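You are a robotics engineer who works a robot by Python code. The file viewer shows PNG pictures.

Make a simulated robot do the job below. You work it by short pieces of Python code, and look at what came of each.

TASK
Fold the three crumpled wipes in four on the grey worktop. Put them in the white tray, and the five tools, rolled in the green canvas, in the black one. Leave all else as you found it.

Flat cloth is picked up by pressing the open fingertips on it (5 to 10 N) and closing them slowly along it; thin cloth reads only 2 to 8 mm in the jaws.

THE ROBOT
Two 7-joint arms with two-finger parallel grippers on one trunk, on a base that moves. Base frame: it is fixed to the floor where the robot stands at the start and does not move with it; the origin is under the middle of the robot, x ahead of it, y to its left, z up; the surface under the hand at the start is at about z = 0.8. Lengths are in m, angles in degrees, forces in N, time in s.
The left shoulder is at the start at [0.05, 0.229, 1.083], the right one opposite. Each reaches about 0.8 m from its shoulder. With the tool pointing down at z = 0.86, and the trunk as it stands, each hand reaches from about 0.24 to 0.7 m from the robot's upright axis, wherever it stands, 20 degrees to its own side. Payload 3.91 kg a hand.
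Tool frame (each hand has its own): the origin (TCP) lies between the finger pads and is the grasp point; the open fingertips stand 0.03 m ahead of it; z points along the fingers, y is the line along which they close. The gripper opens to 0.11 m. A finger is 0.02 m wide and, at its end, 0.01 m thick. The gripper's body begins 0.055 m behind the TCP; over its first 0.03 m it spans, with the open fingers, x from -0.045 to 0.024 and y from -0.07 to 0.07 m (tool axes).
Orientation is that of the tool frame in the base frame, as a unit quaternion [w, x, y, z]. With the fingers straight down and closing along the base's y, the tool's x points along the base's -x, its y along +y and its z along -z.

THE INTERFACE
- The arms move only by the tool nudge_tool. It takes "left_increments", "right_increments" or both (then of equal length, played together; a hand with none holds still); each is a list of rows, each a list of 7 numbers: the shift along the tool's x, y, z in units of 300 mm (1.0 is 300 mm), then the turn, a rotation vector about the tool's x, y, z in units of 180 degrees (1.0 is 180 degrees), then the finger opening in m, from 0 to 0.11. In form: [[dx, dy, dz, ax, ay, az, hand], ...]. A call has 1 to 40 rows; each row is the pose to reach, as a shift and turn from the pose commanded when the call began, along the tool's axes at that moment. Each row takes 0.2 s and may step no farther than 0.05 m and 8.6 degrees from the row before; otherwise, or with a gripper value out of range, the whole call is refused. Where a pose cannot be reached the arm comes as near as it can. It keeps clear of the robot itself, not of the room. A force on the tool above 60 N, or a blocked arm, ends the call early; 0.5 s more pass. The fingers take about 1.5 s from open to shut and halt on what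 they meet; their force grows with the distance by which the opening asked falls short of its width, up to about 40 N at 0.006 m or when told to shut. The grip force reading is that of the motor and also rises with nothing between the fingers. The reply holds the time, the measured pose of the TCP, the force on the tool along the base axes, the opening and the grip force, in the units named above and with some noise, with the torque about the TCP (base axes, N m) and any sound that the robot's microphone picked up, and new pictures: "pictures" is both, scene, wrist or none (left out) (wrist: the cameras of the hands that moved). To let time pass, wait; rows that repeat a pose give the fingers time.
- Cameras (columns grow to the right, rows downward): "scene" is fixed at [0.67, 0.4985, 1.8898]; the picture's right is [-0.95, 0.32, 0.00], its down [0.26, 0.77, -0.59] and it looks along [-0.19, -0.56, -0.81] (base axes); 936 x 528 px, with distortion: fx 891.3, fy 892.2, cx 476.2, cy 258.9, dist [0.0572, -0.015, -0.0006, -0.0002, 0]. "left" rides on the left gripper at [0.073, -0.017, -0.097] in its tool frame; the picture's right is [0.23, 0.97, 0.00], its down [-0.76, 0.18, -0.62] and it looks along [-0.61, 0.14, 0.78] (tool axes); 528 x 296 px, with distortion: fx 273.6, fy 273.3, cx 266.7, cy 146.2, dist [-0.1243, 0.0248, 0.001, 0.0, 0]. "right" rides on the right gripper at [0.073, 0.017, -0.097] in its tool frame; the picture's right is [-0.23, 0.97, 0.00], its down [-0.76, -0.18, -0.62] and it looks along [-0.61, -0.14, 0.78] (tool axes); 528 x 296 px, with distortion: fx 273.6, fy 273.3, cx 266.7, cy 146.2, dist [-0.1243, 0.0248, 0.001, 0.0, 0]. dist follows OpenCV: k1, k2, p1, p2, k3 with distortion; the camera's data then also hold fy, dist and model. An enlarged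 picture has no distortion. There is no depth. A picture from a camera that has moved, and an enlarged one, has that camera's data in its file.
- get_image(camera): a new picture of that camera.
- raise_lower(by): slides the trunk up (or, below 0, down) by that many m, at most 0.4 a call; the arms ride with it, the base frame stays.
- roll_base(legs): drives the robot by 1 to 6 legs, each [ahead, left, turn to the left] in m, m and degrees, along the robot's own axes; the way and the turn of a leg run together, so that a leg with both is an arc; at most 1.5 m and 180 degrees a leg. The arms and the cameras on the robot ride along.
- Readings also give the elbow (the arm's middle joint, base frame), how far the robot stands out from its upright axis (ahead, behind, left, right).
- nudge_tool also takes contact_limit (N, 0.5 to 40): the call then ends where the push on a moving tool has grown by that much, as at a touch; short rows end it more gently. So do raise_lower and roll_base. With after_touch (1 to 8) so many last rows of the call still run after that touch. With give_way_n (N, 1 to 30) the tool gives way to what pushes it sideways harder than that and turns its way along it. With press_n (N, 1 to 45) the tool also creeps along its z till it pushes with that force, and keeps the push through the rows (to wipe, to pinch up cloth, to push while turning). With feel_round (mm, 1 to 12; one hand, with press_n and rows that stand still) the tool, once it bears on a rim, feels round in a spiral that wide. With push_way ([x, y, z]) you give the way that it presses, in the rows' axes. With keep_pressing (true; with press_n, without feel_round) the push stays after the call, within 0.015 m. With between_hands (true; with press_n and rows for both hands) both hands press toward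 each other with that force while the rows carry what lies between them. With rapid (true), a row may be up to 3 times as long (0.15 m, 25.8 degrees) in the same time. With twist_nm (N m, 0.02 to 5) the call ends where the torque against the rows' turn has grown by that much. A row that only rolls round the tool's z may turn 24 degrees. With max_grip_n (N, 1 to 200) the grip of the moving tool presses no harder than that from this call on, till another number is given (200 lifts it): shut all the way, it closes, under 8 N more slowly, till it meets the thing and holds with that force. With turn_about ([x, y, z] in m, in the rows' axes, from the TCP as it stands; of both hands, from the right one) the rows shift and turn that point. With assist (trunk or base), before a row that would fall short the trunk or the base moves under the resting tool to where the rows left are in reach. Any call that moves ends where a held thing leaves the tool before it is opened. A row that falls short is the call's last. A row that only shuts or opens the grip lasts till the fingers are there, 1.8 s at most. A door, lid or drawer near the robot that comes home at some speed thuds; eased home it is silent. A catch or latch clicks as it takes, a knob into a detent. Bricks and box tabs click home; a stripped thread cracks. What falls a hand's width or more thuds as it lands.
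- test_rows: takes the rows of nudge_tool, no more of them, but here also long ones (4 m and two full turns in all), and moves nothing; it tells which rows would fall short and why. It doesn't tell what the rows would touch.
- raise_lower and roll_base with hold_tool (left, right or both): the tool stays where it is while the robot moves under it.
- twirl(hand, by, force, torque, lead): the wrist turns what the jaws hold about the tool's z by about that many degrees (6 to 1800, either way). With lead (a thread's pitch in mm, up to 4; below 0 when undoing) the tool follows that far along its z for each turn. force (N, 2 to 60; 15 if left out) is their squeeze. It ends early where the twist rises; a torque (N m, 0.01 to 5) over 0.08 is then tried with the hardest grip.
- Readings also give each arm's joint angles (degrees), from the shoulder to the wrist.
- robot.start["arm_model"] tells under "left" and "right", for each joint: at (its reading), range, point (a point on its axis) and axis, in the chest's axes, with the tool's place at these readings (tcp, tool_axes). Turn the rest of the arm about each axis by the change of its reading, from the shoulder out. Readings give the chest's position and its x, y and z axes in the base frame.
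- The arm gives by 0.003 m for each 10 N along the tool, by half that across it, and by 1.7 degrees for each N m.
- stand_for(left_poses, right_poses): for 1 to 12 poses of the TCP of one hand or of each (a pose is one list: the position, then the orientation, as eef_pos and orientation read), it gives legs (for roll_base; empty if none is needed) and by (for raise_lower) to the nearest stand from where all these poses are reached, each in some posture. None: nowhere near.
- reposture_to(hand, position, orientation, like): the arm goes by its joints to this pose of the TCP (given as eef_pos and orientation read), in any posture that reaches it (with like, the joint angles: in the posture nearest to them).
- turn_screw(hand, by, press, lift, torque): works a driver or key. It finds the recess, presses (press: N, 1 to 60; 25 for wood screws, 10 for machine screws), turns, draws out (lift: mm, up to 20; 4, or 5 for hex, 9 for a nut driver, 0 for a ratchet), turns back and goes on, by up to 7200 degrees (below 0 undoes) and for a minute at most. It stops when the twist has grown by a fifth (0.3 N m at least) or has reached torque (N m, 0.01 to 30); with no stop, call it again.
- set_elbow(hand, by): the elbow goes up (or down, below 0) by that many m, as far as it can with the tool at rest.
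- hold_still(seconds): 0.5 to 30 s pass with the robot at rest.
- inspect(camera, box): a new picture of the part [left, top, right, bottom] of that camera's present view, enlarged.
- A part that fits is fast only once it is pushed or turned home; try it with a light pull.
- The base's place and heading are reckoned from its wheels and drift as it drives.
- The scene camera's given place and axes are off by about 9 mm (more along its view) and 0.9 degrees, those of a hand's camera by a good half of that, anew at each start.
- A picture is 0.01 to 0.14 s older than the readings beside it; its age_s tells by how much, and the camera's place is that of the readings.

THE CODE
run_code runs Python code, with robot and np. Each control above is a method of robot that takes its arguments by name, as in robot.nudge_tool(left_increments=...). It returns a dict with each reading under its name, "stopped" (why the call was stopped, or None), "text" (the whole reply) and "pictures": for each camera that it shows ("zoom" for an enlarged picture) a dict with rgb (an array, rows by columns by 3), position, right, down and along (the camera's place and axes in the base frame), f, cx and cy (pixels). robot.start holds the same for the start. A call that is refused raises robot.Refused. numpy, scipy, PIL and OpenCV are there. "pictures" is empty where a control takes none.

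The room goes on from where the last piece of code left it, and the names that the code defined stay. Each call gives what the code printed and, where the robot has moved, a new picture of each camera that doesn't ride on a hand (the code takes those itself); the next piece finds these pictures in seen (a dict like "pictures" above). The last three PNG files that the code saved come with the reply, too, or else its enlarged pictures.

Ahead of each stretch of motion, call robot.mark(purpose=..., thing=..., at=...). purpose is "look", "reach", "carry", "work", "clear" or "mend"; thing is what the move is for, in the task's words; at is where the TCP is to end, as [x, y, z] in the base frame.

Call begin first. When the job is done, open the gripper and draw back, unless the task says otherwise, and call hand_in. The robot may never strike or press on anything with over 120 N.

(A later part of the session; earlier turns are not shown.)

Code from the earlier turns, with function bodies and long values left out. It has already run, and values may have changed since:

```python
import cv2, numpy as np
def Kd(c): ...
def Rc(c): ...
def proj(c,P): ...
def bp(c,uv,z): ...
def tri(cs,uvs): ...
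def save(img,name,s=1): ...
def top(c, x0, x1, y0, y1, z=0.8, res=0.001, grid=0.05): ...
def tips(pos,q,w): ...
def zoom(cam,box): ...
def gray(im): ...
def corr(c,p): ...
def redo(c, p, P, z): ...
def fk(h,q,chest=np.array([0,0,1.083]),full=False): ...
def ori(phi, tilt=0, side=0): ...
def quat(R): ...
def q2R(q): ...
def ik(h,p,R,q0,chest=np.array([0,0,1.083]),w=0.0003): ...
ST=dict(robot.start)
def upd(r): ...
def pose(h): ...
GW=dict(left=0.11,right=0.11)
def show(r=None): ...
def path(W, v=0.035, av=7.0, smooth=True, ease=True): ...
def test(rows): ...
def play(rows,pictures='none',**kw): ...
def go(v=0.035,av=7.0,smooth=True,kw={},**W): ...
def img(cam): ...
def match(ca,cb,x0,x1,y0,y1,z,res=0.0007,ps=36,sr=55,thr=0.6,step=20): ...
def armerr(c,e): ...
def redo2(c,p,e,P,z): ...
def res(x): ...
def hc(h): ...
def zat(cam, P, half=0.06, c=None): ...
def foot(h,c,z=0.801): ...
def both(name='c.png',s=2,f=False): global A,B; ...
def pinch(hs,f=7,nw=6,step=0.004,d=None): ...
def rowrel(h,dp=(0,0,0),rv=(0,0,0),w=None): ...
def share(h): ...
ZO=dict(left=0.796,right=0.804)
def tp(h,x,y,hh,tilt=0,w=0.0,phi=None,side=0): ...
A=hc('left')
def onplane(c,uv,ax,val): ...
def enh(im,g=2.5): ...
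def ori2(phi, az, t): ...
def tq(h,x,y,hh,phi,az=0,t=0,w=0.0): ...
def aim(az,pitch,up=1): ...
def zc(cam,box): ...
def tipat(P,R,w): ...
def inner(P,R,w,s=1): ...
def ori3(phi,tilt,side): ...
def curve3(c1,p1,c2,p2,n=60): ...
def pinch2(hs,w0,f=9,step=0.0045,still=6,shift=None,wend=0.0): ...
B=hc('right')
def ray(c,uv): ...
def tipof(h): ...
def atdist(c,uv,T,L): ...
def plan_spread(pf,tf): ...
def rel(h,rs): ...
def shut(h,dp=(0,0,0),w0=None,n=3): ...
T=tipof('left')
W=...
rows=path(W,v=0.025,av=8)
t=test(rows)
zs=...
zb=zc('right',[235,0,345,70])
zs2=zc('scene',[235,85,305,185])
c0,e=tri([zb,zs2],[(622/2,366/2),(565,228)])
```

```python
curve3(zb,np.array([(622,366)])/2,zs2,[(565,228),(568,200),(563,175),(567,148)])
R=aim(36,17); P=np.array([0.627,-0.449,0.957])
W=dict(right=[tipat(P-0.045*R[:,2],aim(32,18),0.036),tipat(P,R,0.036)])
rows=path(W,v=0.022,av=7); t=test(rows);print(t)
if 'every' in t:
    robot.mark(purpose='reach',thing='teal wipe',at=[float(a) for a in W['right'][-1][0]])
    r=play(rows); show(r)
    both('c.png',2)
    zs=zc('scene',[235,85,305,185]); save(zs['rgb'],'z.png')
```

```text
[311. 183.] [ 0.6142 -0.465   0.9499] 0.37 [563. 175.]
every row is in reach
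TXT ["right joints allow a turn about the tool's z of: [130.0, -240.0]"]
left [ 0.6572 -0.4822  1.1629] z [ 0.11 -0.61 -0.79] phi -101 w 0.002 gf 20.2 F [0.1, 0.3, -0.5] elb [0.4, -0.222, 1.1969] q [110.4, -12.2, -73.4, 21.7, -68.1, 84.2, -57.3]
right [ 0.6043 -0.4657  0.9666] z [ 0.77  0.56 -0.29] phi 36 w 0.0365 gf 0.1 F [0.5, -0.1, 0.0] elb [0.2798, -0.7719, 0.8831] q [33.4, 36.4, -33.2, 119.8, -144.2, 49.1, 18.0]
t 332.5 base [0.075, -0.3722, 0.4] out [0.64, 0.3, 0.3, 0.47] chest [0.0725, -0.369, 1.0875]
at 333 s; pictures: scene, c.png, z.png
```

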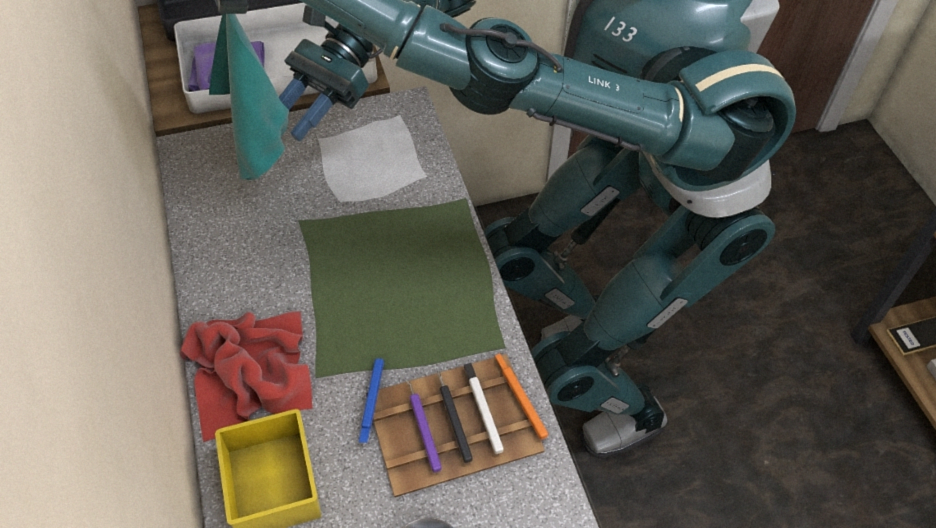

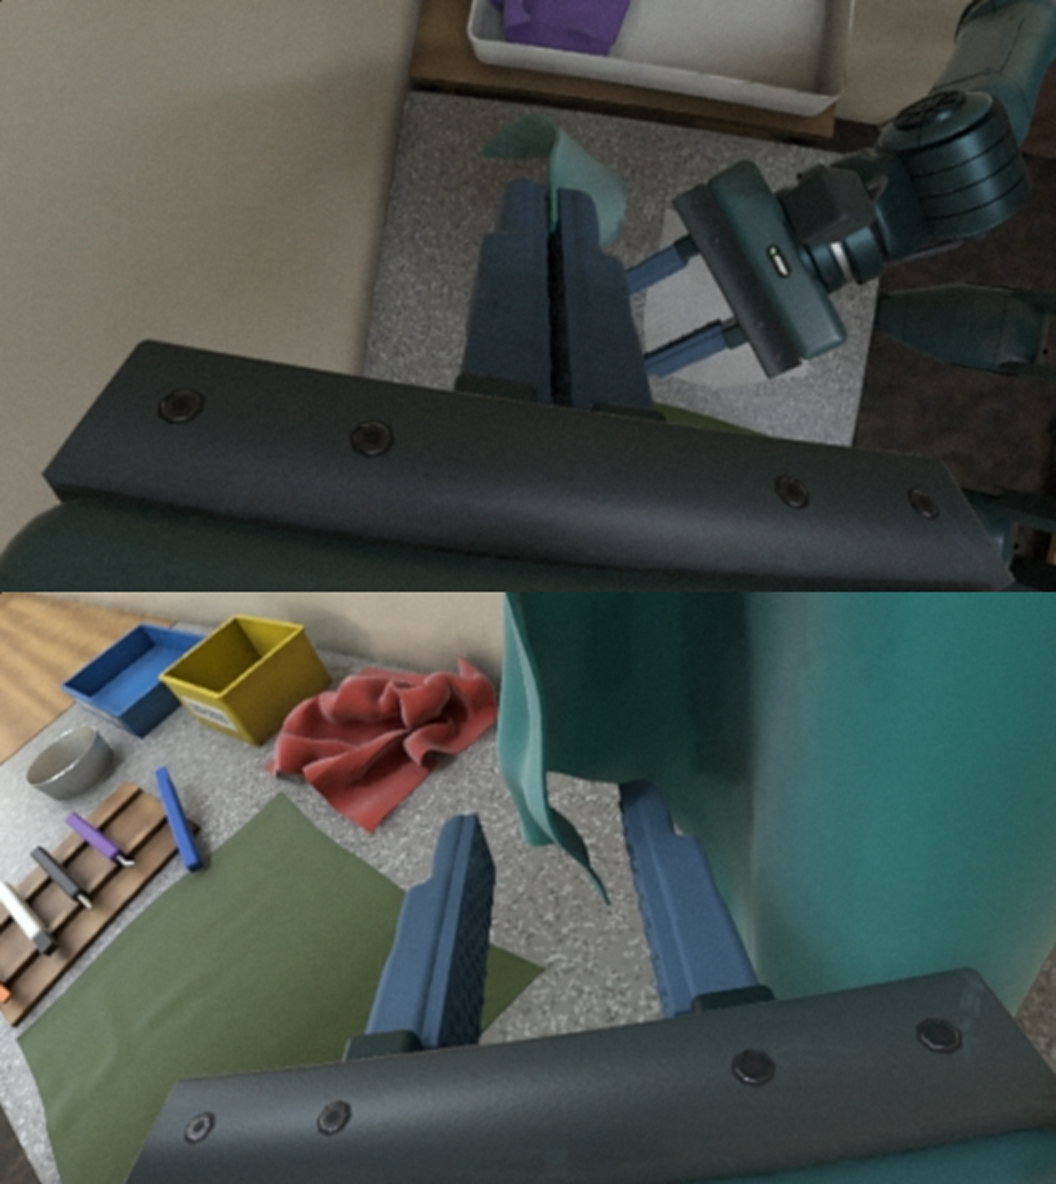

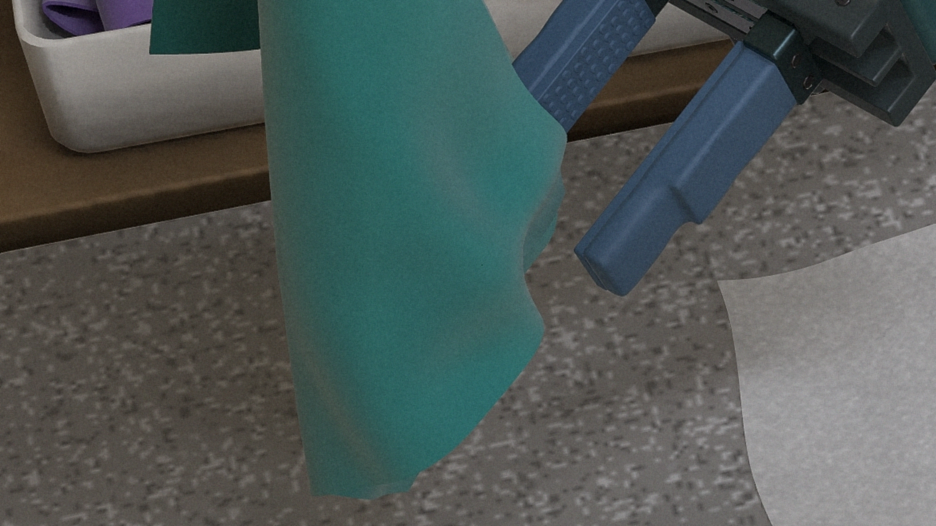

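```python
c0,e=tri([B,zs],[(608/2,(904-592)/2),(562,180)]); p,R=pose('right'); print(c0,e,R.T@(c0-p))
c0b,e=tri([B,zb],[(608/2,(904-592)/2),(311,183)]); print(c0b,e,R.T@(c0b-p))
curve3(B,np.array([(585,860-592),(548,808-592),(543,740-592),(530,680-592)])/2,zs,[(562,180),(567,140),(535,95),(510,55),(480,0)])
```

```text
[ 0.6163 -0.4681  0.9466] [array([-2.5,  2.6]), array([-6.9, -1.8])] [-0.0167  0.009   0.0138]
[ 0.6192 -0.4654  0.9451] [array([-4. , -1.9]), array([13.4,  3.6])] [-0.0169  0.0085  0.018 ]
[292.5 134. ] [ 0.6146 -0.4674  0.9705] 0.79 [549. 115.]
[274. 108.] [ 0.6165 -0.4592  0.9831] 0.0 [540. 103.]
[271.5  74. ] [ 0.6209 -0.4589  0.9987] 1.06 [516.  64.]
[265.  44.] [ 0.6235 -0.4576  1.0112] 0.28 [498.  34.]
at 333 s; pictures: none, as the robot has not moved
```

```python
p,R=pose('right'); d=-0.005*R[:,0]+0.003*R[:,2]+0.002*R[:,1]
robot.mark(purpose='reach',thing='teal wipe',at=[float(a) for a in p+d])
rows=[rowrel('right',dp=d*k,w=w) for k,w in [(0.6,0.032),(0.9,0.022),(1,0.0),(1,0.0)]]
r=upd(robot.nudge_tool(right_increments=rows,pictures='none')); GW['right']=0; show(r)
W=dict(left=[tipat((0.65,-0.46,1.125),ori2(-40,-30,32),0),tipat((0.63,-0.42,1.095),ori2(25,0,25),0),tp('left',0.61,-0.398,0.255,tilt=15,phi=90)],
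       right=[tipat((0.60,-0.50,0.965),aim(48,25),0),tipat((0.595,-0.565,0.995),aim(68,45),0),tp('right',0.61,-0.605,0.255,tilt=15,phi=90)])
rows=path(W,v=0.03,av=8); t=test(rows); print(t)
print(np.round([np.linalg.norm((a[0]+0.03*a[1][:,2])-(b[0]+0.03*b[1][:,2])) for a,b in zip(rows['left'],rows['right'])],3))
if 'every' in t and 0.0012<ST['right_grip_width']<0.0027:
    robot.mark(purpose='work',thing='teal wipe',at=[float(a) for a in W['right'][-1][0]])
    r=play(rows); show(r)
both('c.png',2)
zs=zc('scene',[170,10,370,230]); save(zs['rgb'],'z.png')
```

```text
TXT ["right joints allow a turn about the tool's z of: [130.0, -240.0]"]
left [ 0.6572 -0.4822  1.1628] z [ 0.11 -0.61 -0.79] phi -101 w 0.002 gf 20.1 F [-0.2, 0.2, -0.2] elb [0.4, -0.222, 1.1969] q [110.4, -12.2, -73.4, 21.7, -68.1, 84.2, -57.3]
right [ 0.6062 -0.4663  0.9603] z [ 0.77  0.57 -0.29] phi 36 w 0.002 gf 40.1 F [0.4, 0.1, 0.3] elb [0.2779, -0.771, 0.8811] q [32.7, 36.3, -33.4, 119.1, -144.4, 48.0, 17.5]
t 334.0 base [0.075, -0.3722, 0.4] out [0.64, 0.3, 0.3, 0.47] chest [0.0725, -0.369, 1.0875]
every row is in reach
[0.195 0.191 0.188 0.184 0.18  0.177 0.174 0.172 0.171 0.171 0.171 0.172
 0.174 0.176 0.178 0.18  0.182 0.184 0.187 0.19  0.193 0.197 0.201 0.205
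 0.207]
TXT ["left joints allow a turn about the tool's z of: [320.0, -20.0]", "right joints allow a turn about the tool's z of: [220.0, -120.0]"]
left [ 0.602  -0.3967  1.0809] z [ 0.26  0.   -0.97] phi 90 w 0.002 gf 21.4 F [-0.1, 0.5, 0.3] elb [0.396, -0.1439, 1.232] q [118.4, 2.6, -99.9, 65.9, -74.0, 87.4, 151.2]
right [ 0.6022 -0.6054  1.0891] z [ 0.26 -0.   -0.97] phi 90 w 0.002 gf 40.3 F [-0.2, 0.2, 0.0] elb [0.3618, -0.7919, 1.1351] q [99.7, 42.6, -69.8, 87.8, -94.8, 106.4, -45.5]
t 339.7 base [0.075, -0.3722, 0.4] out [0.57, 0.3, 0.3, 0.5] chest [0.0724, -0.369, 1.0873]
at 341 s; pictures: scene, c.png, z.png
```

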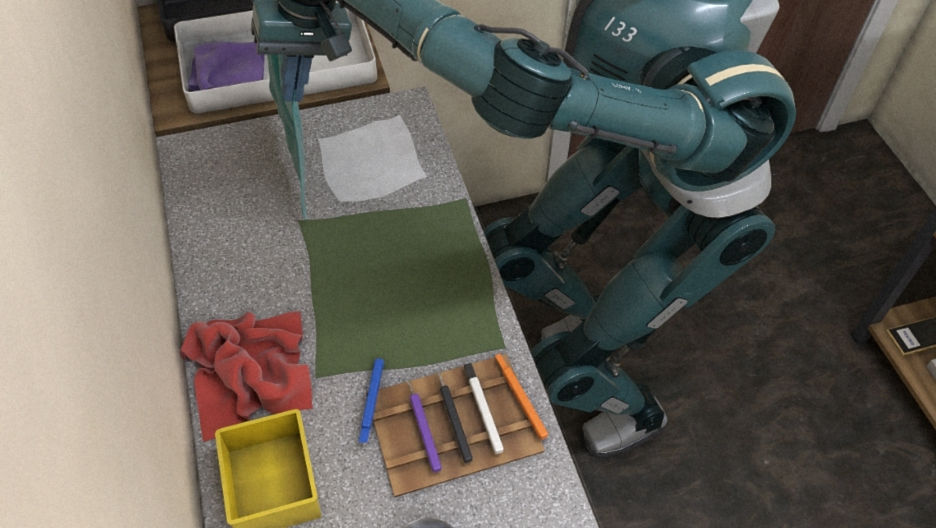

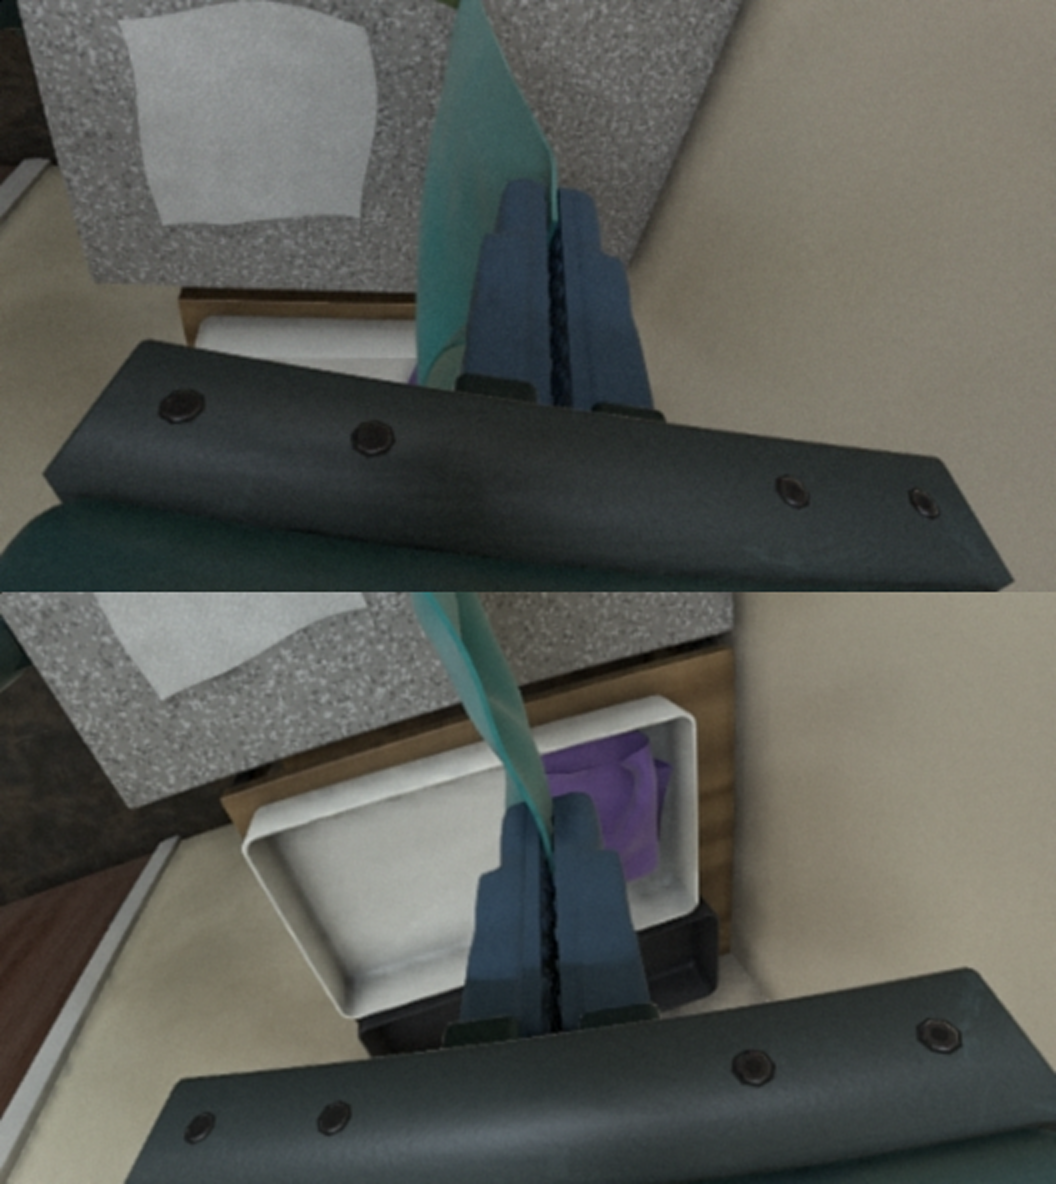

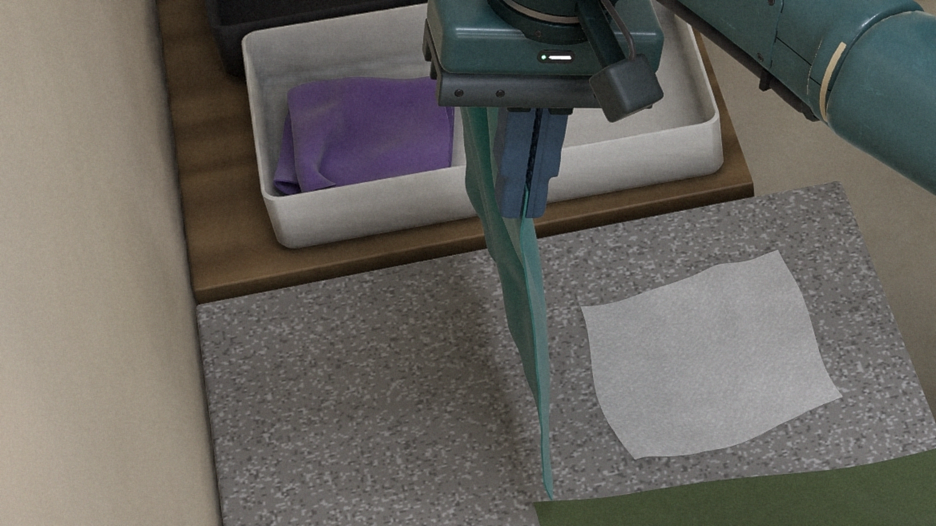

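```python
print(onplane(zs,(551,497),1,-0.385))
yl,yr=-0.392,-0.609
pts=[(0.601,0.232,8),(0.608,0.218,6),(0.639,0.202,8),(0.679,0.163,14),(0.735,0.105,24),(0.70,0.068,28),(0.66,0.042,33)]
dl=[0.009,0.009,0.009,0.008,0.007,0.005,0.004]; dr=[0.001]*7
W=dict(left=[tp('left',x,yl,h+a,tilt=t,phi=90) for (x,h,t),a in zip(pts,dl)],right=[tp('right',x,yr,h+a,tilt=t,phi=90) for (x,h,t),a in zip(pts,dr)])
rows=path(W,v=0.02,av=6); t=test(rows); print(t,len(rows['left']))
if 'every' in t:
    robot.mark(purpose='work',thing='teal wipe',at=[float(a) for a in W['right'][-1][0]])
    r=play(rows); show(r)
    both('c.png',2)
    zs=zc('scene',[170,80,370,250]); save(zs['rgb'],'z.png')
```

```text
[[ 0.6249 -0.385   0.8206]]
every row is in reach 17
TXT ["left joints allow a turn about the tool's z of: [350.0, -30.0]", "right joints allow a turn about the tool's z of: [240.0, -150.0]"]
left [ 0.6442 -0.3924  0.8674] z [ 0.55 -0.   -0.84] phi 90 w 0.002 gf 20.8 F [-0.4, 0.0, 0.3] elb [0.4309, -0.12, 1.0928] q [92.4, 6.9, -104.1, 80.1, -118.8, 68.9, 171.8]
right [ 0.643  -0.6085  0.8734] z [ 0.54  0.   -0.84] phi 90 w 0.002 gf 40.6 F [0.4, 0.0, 0.2] elb [0.3331, -0.8259, 1.054] q [81.1, 51.3, -87.7, 100.9, -123.2, 66.4, -33.5]
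t 345.1 base [0.075, -0.3722, 0.4] out [0.6, 0.3, 0.31, 0.52] chest [0.0726, -0.3689, 1.0855]
at 345 s; pictures: scene, c.png, z.png
```

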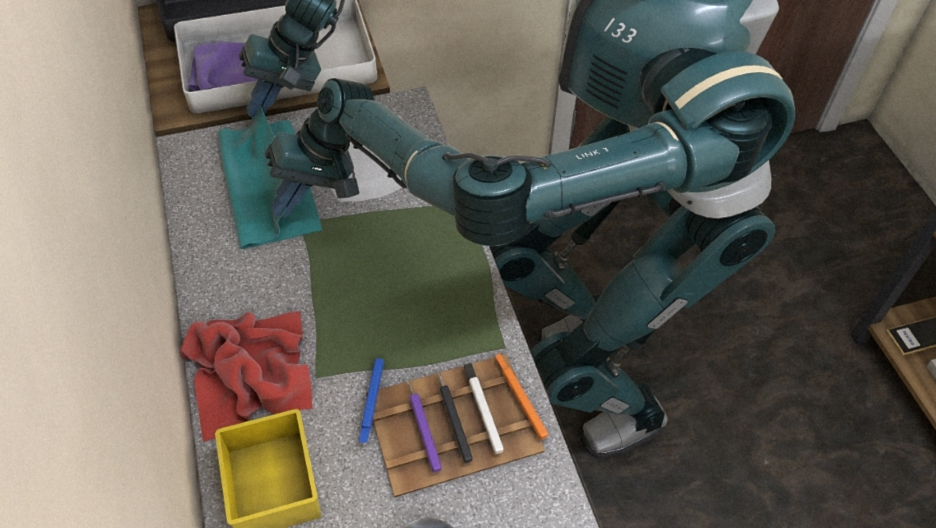

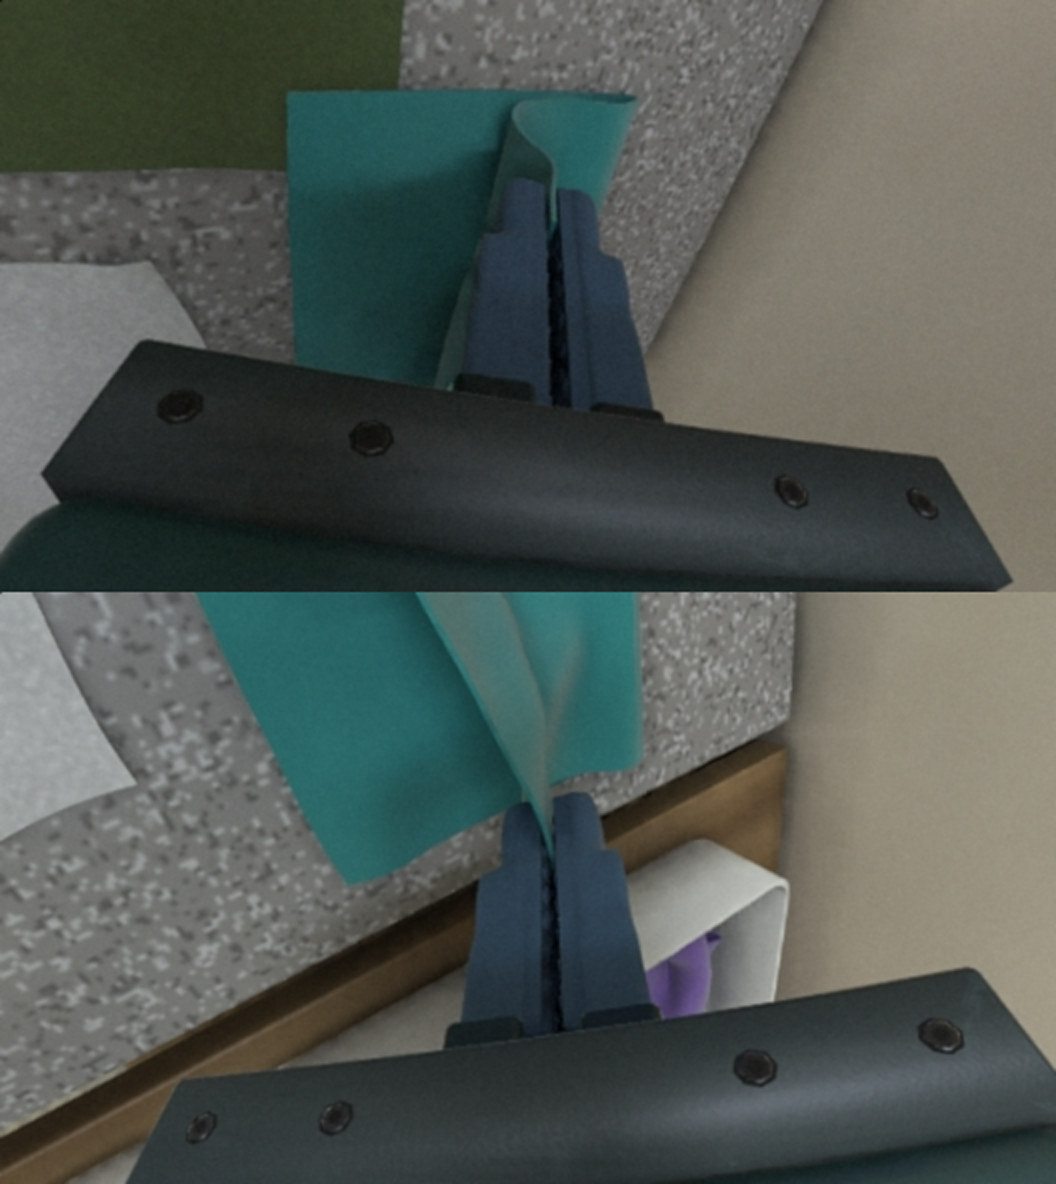

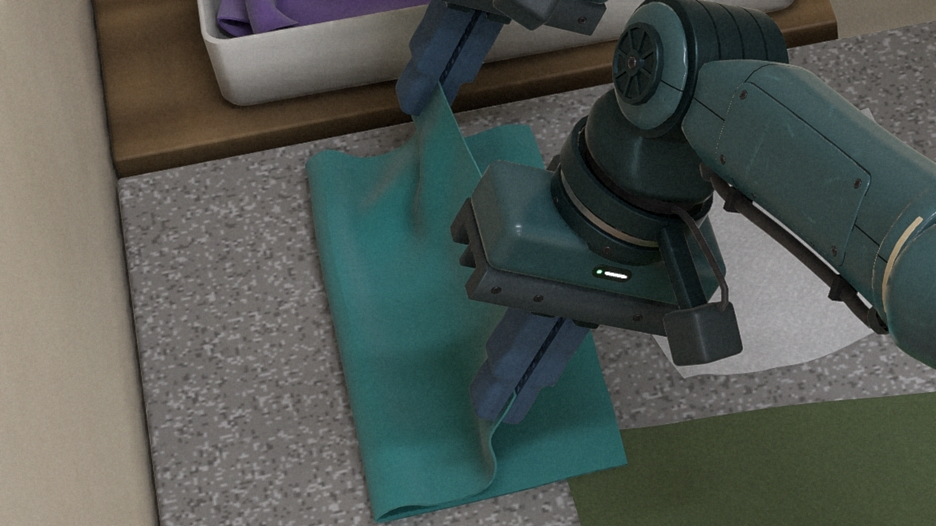

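```python
print('L corner',bp(A,(288/2,93/2),0.802),'crease',bp(A,(635/2,97/2),0.805))
print('R corner',bp(B,(347/2,292/2),0.802),'crease',bp(B,(640/2,175/2),0.805))
print(bp(zs,[(626,463),(529,124),(375,518),(310,155)],0.802))
za=zc('left',[235,45,335,145]); save(enh(za['rgb'],1.5),'za.png',2)
zb=zc('right',[225,70,335,180]); save(enh(zb['rgb'],1.5),'zb.png',2)
print(tipof('left'),tipof('right'))
```

```text
L corner [[ 0.6049 -0.373   0.802 ]] crease [[ 0.7204 -0.3742  0.805 ]]
R corner [[ 0.6059 -0.6208  0.802 ]] crease [[ 0.7245 -0.6325  0.805 ]]
[[ 0.6056 -0.3707  0.802 ]
 [ 0.6026 -0.6144  0.802 ]
 [ 0.7277 -0.375   0.802 ]
 [ 0.718  -0.6272  0.802 ]]
[ 0.6606 -0.3925  0.8422] [ 0.6593 -0.6084  0.8482]
at 345 s; pictures: za.png, zb.png
```

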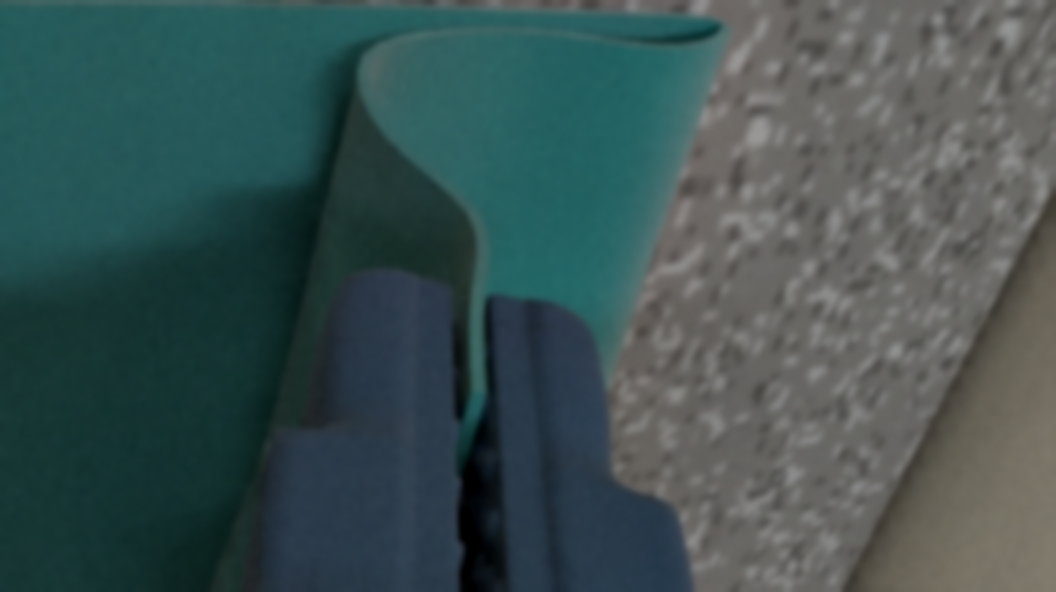

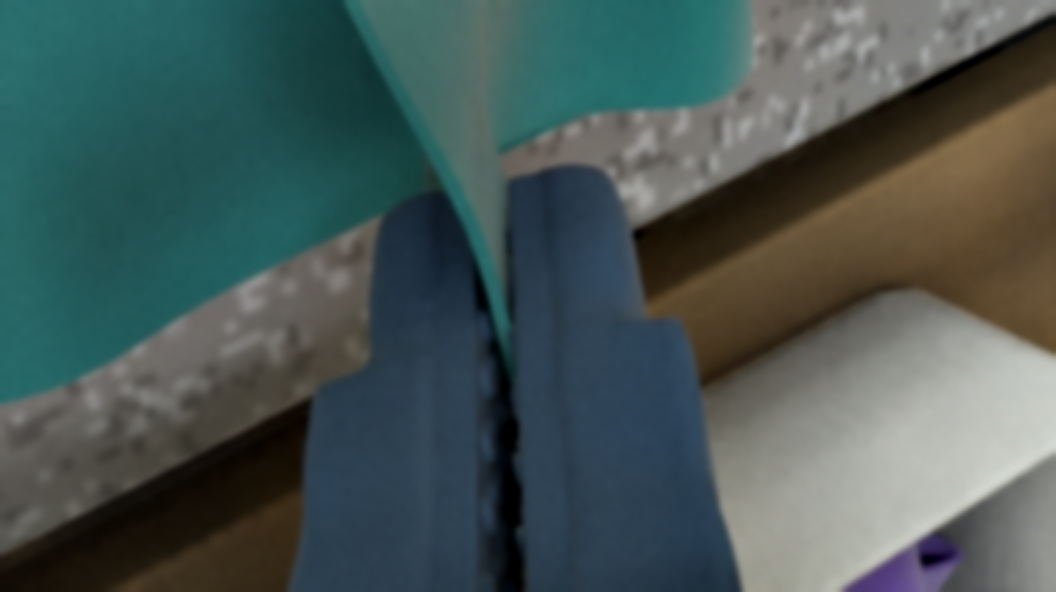

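```python
def relrows(h,P,R,wopen,sgn):
    # open with the lower finger still, then slide back
    up=R[:,1]*np.sign(R[2,1]); out=[]
    for k,(w,b,dz) in enumerate([(0.008,0.001,0),(0.014,0.003,0),(0.014,0.009,0.0),(0.014,0.018,0.001),(0.016,0.026,0.006)]):
        out.append(tipat(P+up*(w-0.002)/2+np.array([-b,0,dz]),R,w))
    return out
PL=np.array([0.616,-0.389,ZO['left']+0.015]); PR=np.array([0.621,-0.607,ZO['right']+0.011])
RL=ori(88,32); RR=ori(90,34)
W=dict(left=[tp('left',0.633,-0.39,0.027,tilt=32,phi=89),tipat(PL,RL,0)],right=[tp('right',0.636,-0.608,0.024,tilt=34,phi=90),tipat(PR,RR,0)])
rows=path(W,v=0.014,av=6)
rows['left']+=relrows('left',PL,RL,0.014,1); rows['right']+=relrows('right',PR,RR,0.014,1)
t=test(rows); print(t,len(rows['left']))
if 'every' in t:
    robot.mark(purpose='work',thing='teal wipe',at=[float(a) for a in W['right'][-1][0]])
    r=play(rows); show(r)
    both('c.png',2)
```

```text
every row is in reach 11
TXT ["left joints allow a turn about the tool's z of: [360.0, -20.0]", "right joints allow a turn about the tool's z of: [240.0, -170.0]"]
left [ 0.5808 -0.3893  0.8458] z [ 0.53 -0.   -0.85] phi 88 w 0.0162 gf 0.1 F [-0.1, 0.2, 0.3] elb [0.4211, -0.0949, 1.0191] q [77.1, 11.6, -89.7, 94.2, -134.6, 84.9, 172.4]
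right [ 0.5848 -0.6078  0.8503] z [ 0.56 -0.   -0.83] phi 90 w 0.0157 gf 0.2 F [0.2, 0.2, -0.2] elb [0.302, -0.8481, 1.0439] q [76.1, 57.9, -88.5, 114.6, -131.8, 67.3, -24.5]
t 347.8 base [0.075, -0.3722, 0.4] out [0.54, 0.3, 0.32, 0.54] chest [0.0725, -0.369, 1.087]
at 348 s; pictures: scene, c.png
```

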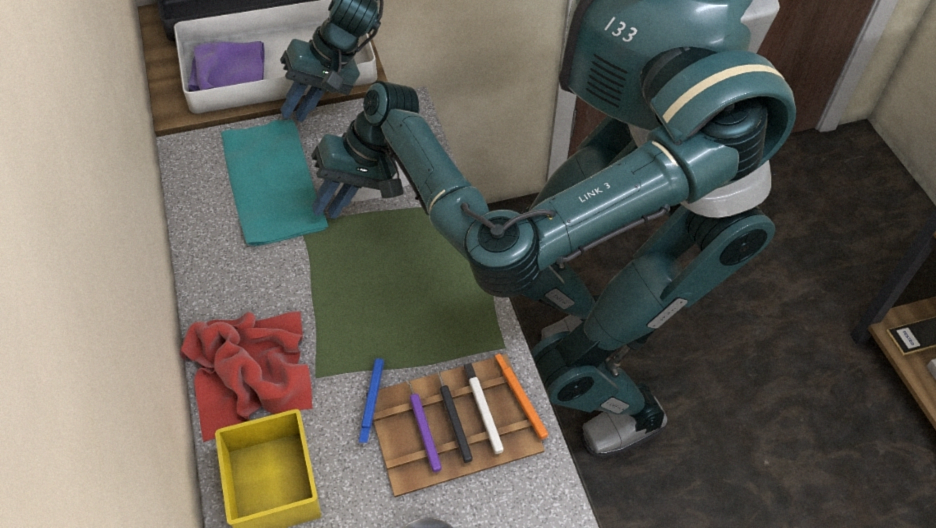

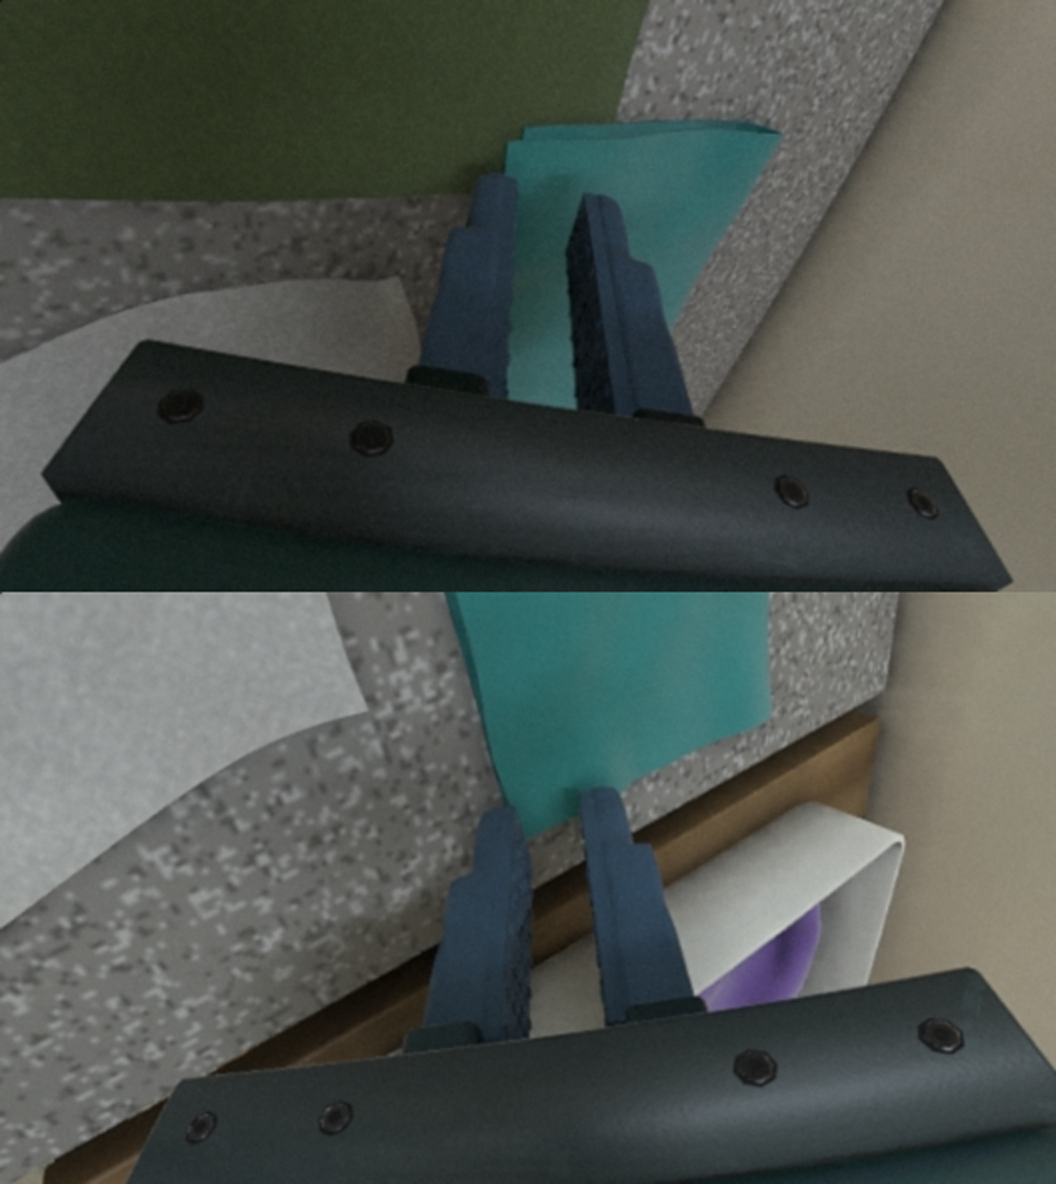

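```python
W=dict(left=[tp('left',0.575,-0.37,0.06,tilt=22,phi=86,w=0.02),tp('left',0.55,-0.26,0.105,tilt=0,phi=85,w=0.048)],
       right=[tp('right',0.595,-0.605,0.055,tilt=24,phi=70,w=0.025),tp('right',0.65,-0.60,0.07,tilt=0,phi=3,w=0.054)])
rows=path(W,v=0.035,av=8); t=test(rows); print(t)
if 'every' in t:
    robot.mark(purpose='reach',thing='teal wipe',at=[float(a) for a in W['right'][-1][0]])
    r=play(rows); show(r)
    r=upd(robot.roll_base(legs=[[0.001,0.15,0]],hold_tool='right')); show(r)
    B=hc('right'); save(foot('right',B),'c.png',2)
    zs=zc('scene',[170,80,370,260]); save(top(zs,0.56,0.78,-0.68,-0.34,0.803,0.0004,0.02),'z.png')
    save(top(B,0.56,0.78,-0.68,-0.48,0.803,0.0003,0.01),'t.png')
```

```text
every row is in reach
TXT ["left joints allow a turn about the tool's z of: [320.0, -20.0]", "right joints allow a turn about the tool's z of: [140.0, -200.0]"]
left [ 0.549  -0.2608  0.9314] z [ 0.  0. -1.] phi 85 w 0.0481 gf 0.0 F [-0.1, 0.3, 0.6] elb [0.4009, -0.0079, 1.056] q [82.6, 28.2, -73.8, 93.7, -95.8, 103.1, 148.5]
right [ 0.649  -0.5994  0.9056] z [ 0. -0. -1.] phi 3 w 0.0539 gf 0.1 F [-0.5, 0.0, 0.1] elb [0.392, -0.7521, 1.058] q [82.7, 33.6, -75.1, 69.3, -99.8, 97.9, 31.3]
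t 350.8 base [0.075, -0.3722, 0.4] out [0.68, 0.3, 0.42, 0.45] chest [0.0723, -0.3691, 1.087]
left [ 0.5498 -0.1128  0.9313] z [ 0.  0. -1.] phi 85 w 0.0481 gf 0.0 F [-0.2, 0.2, 0.7] elb [0.403, 0.1408, 1.0557] q [82.6, 28.2, -73.8, 93.7, -95.9, 103.0, 148.5]
right [ 0.6481 -0.6014  0.9057] z [ 0.01 -0.   -1.  ] phi 3 w 0.0539 gf 0.1 F [-0.1, 0.1, 0.2] elb [0.353, -0.6549, 1.0639] q [82.8, 45.7, -74.3, 61.0, -99.7, 96.5, 11.2]
t 354.4 base [0.0712, -0.2198, 0.2] out [0.68, 0.3, 0.42, 0.5] chest [0.0728, -0.2186, 1.087]
at 354 s; pictures: scene, c.png, z.png, t.png
```

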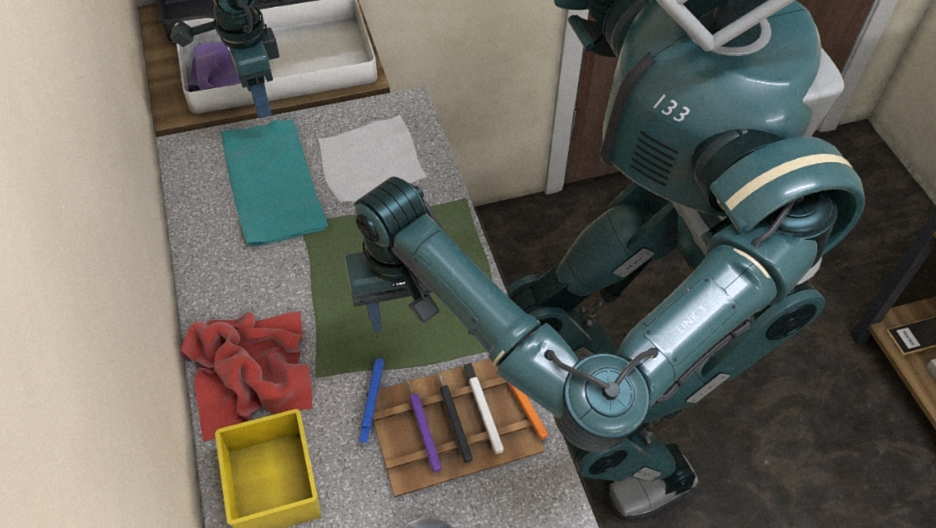

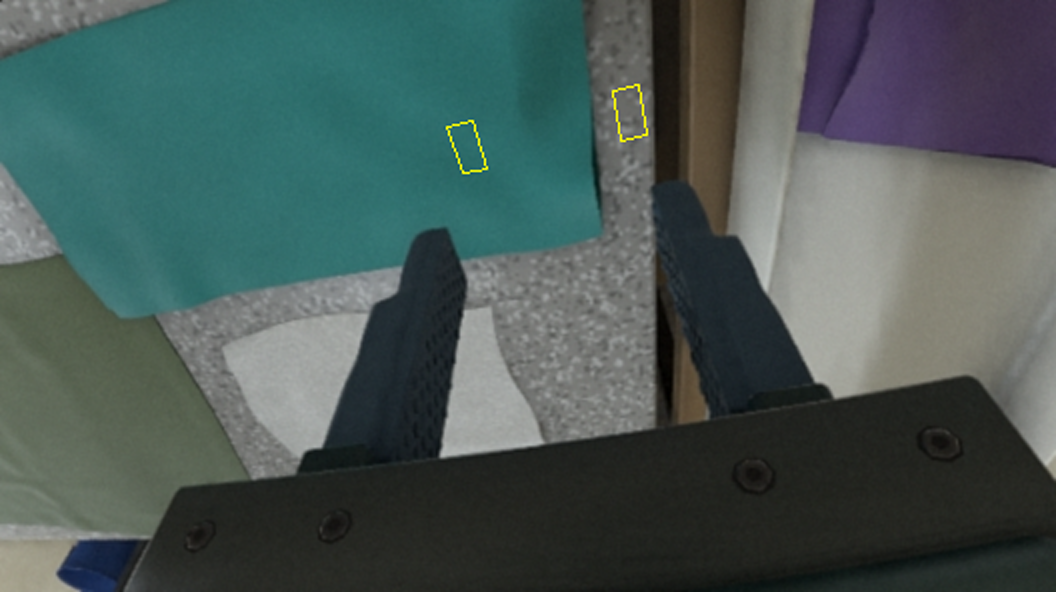

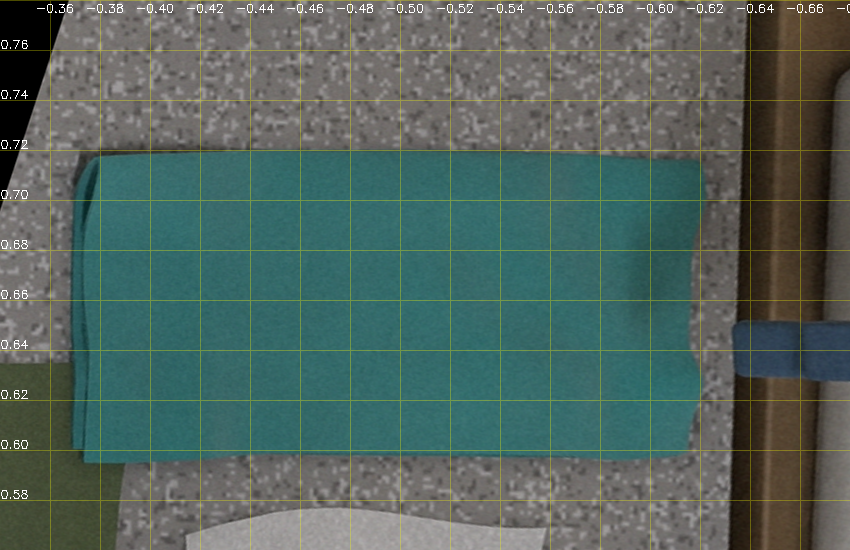

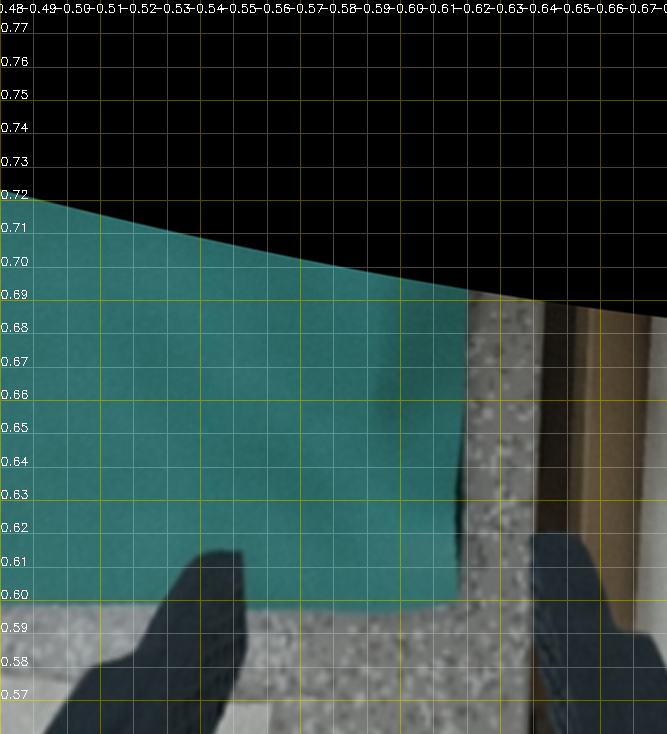

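```python
def endgrip(x,yedge,w0=0.054,phi=0,f=8,clear=0.004,h='right',wend=0.0,s0=2.3,s1=6.0,stop=None):
    yin=yedge-clear+w0
    def ps(w,hh):
        s=np.interp(w,[0,0.015,0.03,w0],[s1,s1-1.2,s0+1.0,s0]); R=ori(phi,0,s); e=R[:,1]*np.sign(R[1,1])
        return tipat(np.array([x,yin,ZO[h]+hh])-e*w/2,R,w)
    return ps
ps=endgrip(0.661,-0.619,phi=-1)
W=dict(right=[ps(0.054,0.035),ps(0.054,0.009)])
robot.mark(purpose='reach',thing='teal wipe',at=[float(a) for a in W['right'][-1][0]])
go(v=0.025,**W)
B=hc('right'); save(foot('right',B),'b.png',2)
ws=np.arange(0.0495,0.016,-0.0045)
rows=dict(right=[ps(0.054,0.009)]*6+[ps(w,0.009) for w in ws])
r=play(rows,press_n=8); show(r)
B=hc('right'); save(B['rgb'],'c.png',2)
zs=zc('scene',[190,90,350,190]); save(zs['rgb'],'z.png')
```

```text
TXT ["right joints allow a turn about the tool's z of: [160.0, -180.0]"]
left [ 0.5498 -0.1129  0.9314] z [ 0.  0. -1.] phi 85 w 0.0481 gf 0.0 F [0.1, 0.3, 0.8] elb [0.403, 0.1408, 1.0557] q [82.6, 28.2, -73.8, 93.7, -95.9, 103.1, 148.5]
right [ 0.6606 -0.5977  0.8435] z [ 0.    0.04 -1.  ] phi -1 w 0.0539 gf 0.1 F [-0.2, 0.0, 0.1] elb [0.3621, -0.6411, 1.0382] q [77.2, 42.1, -74.5, 53.8, -99.6, 89.3, 11.4]
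t 356.2 base [0.0712, -0.2197, 0.2] out [0.69, 0.3, 0.42, 0.49] chest [0.0728, -0.2187, 1.087]
TXT ["right joints allow a turn about the tool's z of: [160.0, -180.0]"]
left [ 0.5493 -0.113   0.9317] z [ 0.  0. -1.] phi 85 w 0.0481 gf 0.1 F [-0.1, 0.3, 0.2] elb [0.403, 0.1408, 1.0557] q [82.6, 28.2, -73.8, 93.7, -95.9, 103.0, 148.5]
right [ 0.6612 -0.5811  0.8364] z [-0.    0.07 -1.  ] phi -1 w 0.018 gf 3.9 F [-1.2, -3.6, 6.9] elb [0.3641, -0.6359, 1.033] q [76.1, 41.0, -73.8, 53.8, -98.4, 88.7, 12.6]
t 359.4 base [0.0712, -0.2198, 0.2] out [0.69, 0.3, 0.42, 0.48] chest [0.0723, -0.2185, 1.0869]
at 360 s; pictures: scene, b.png, c.png, z.png
```

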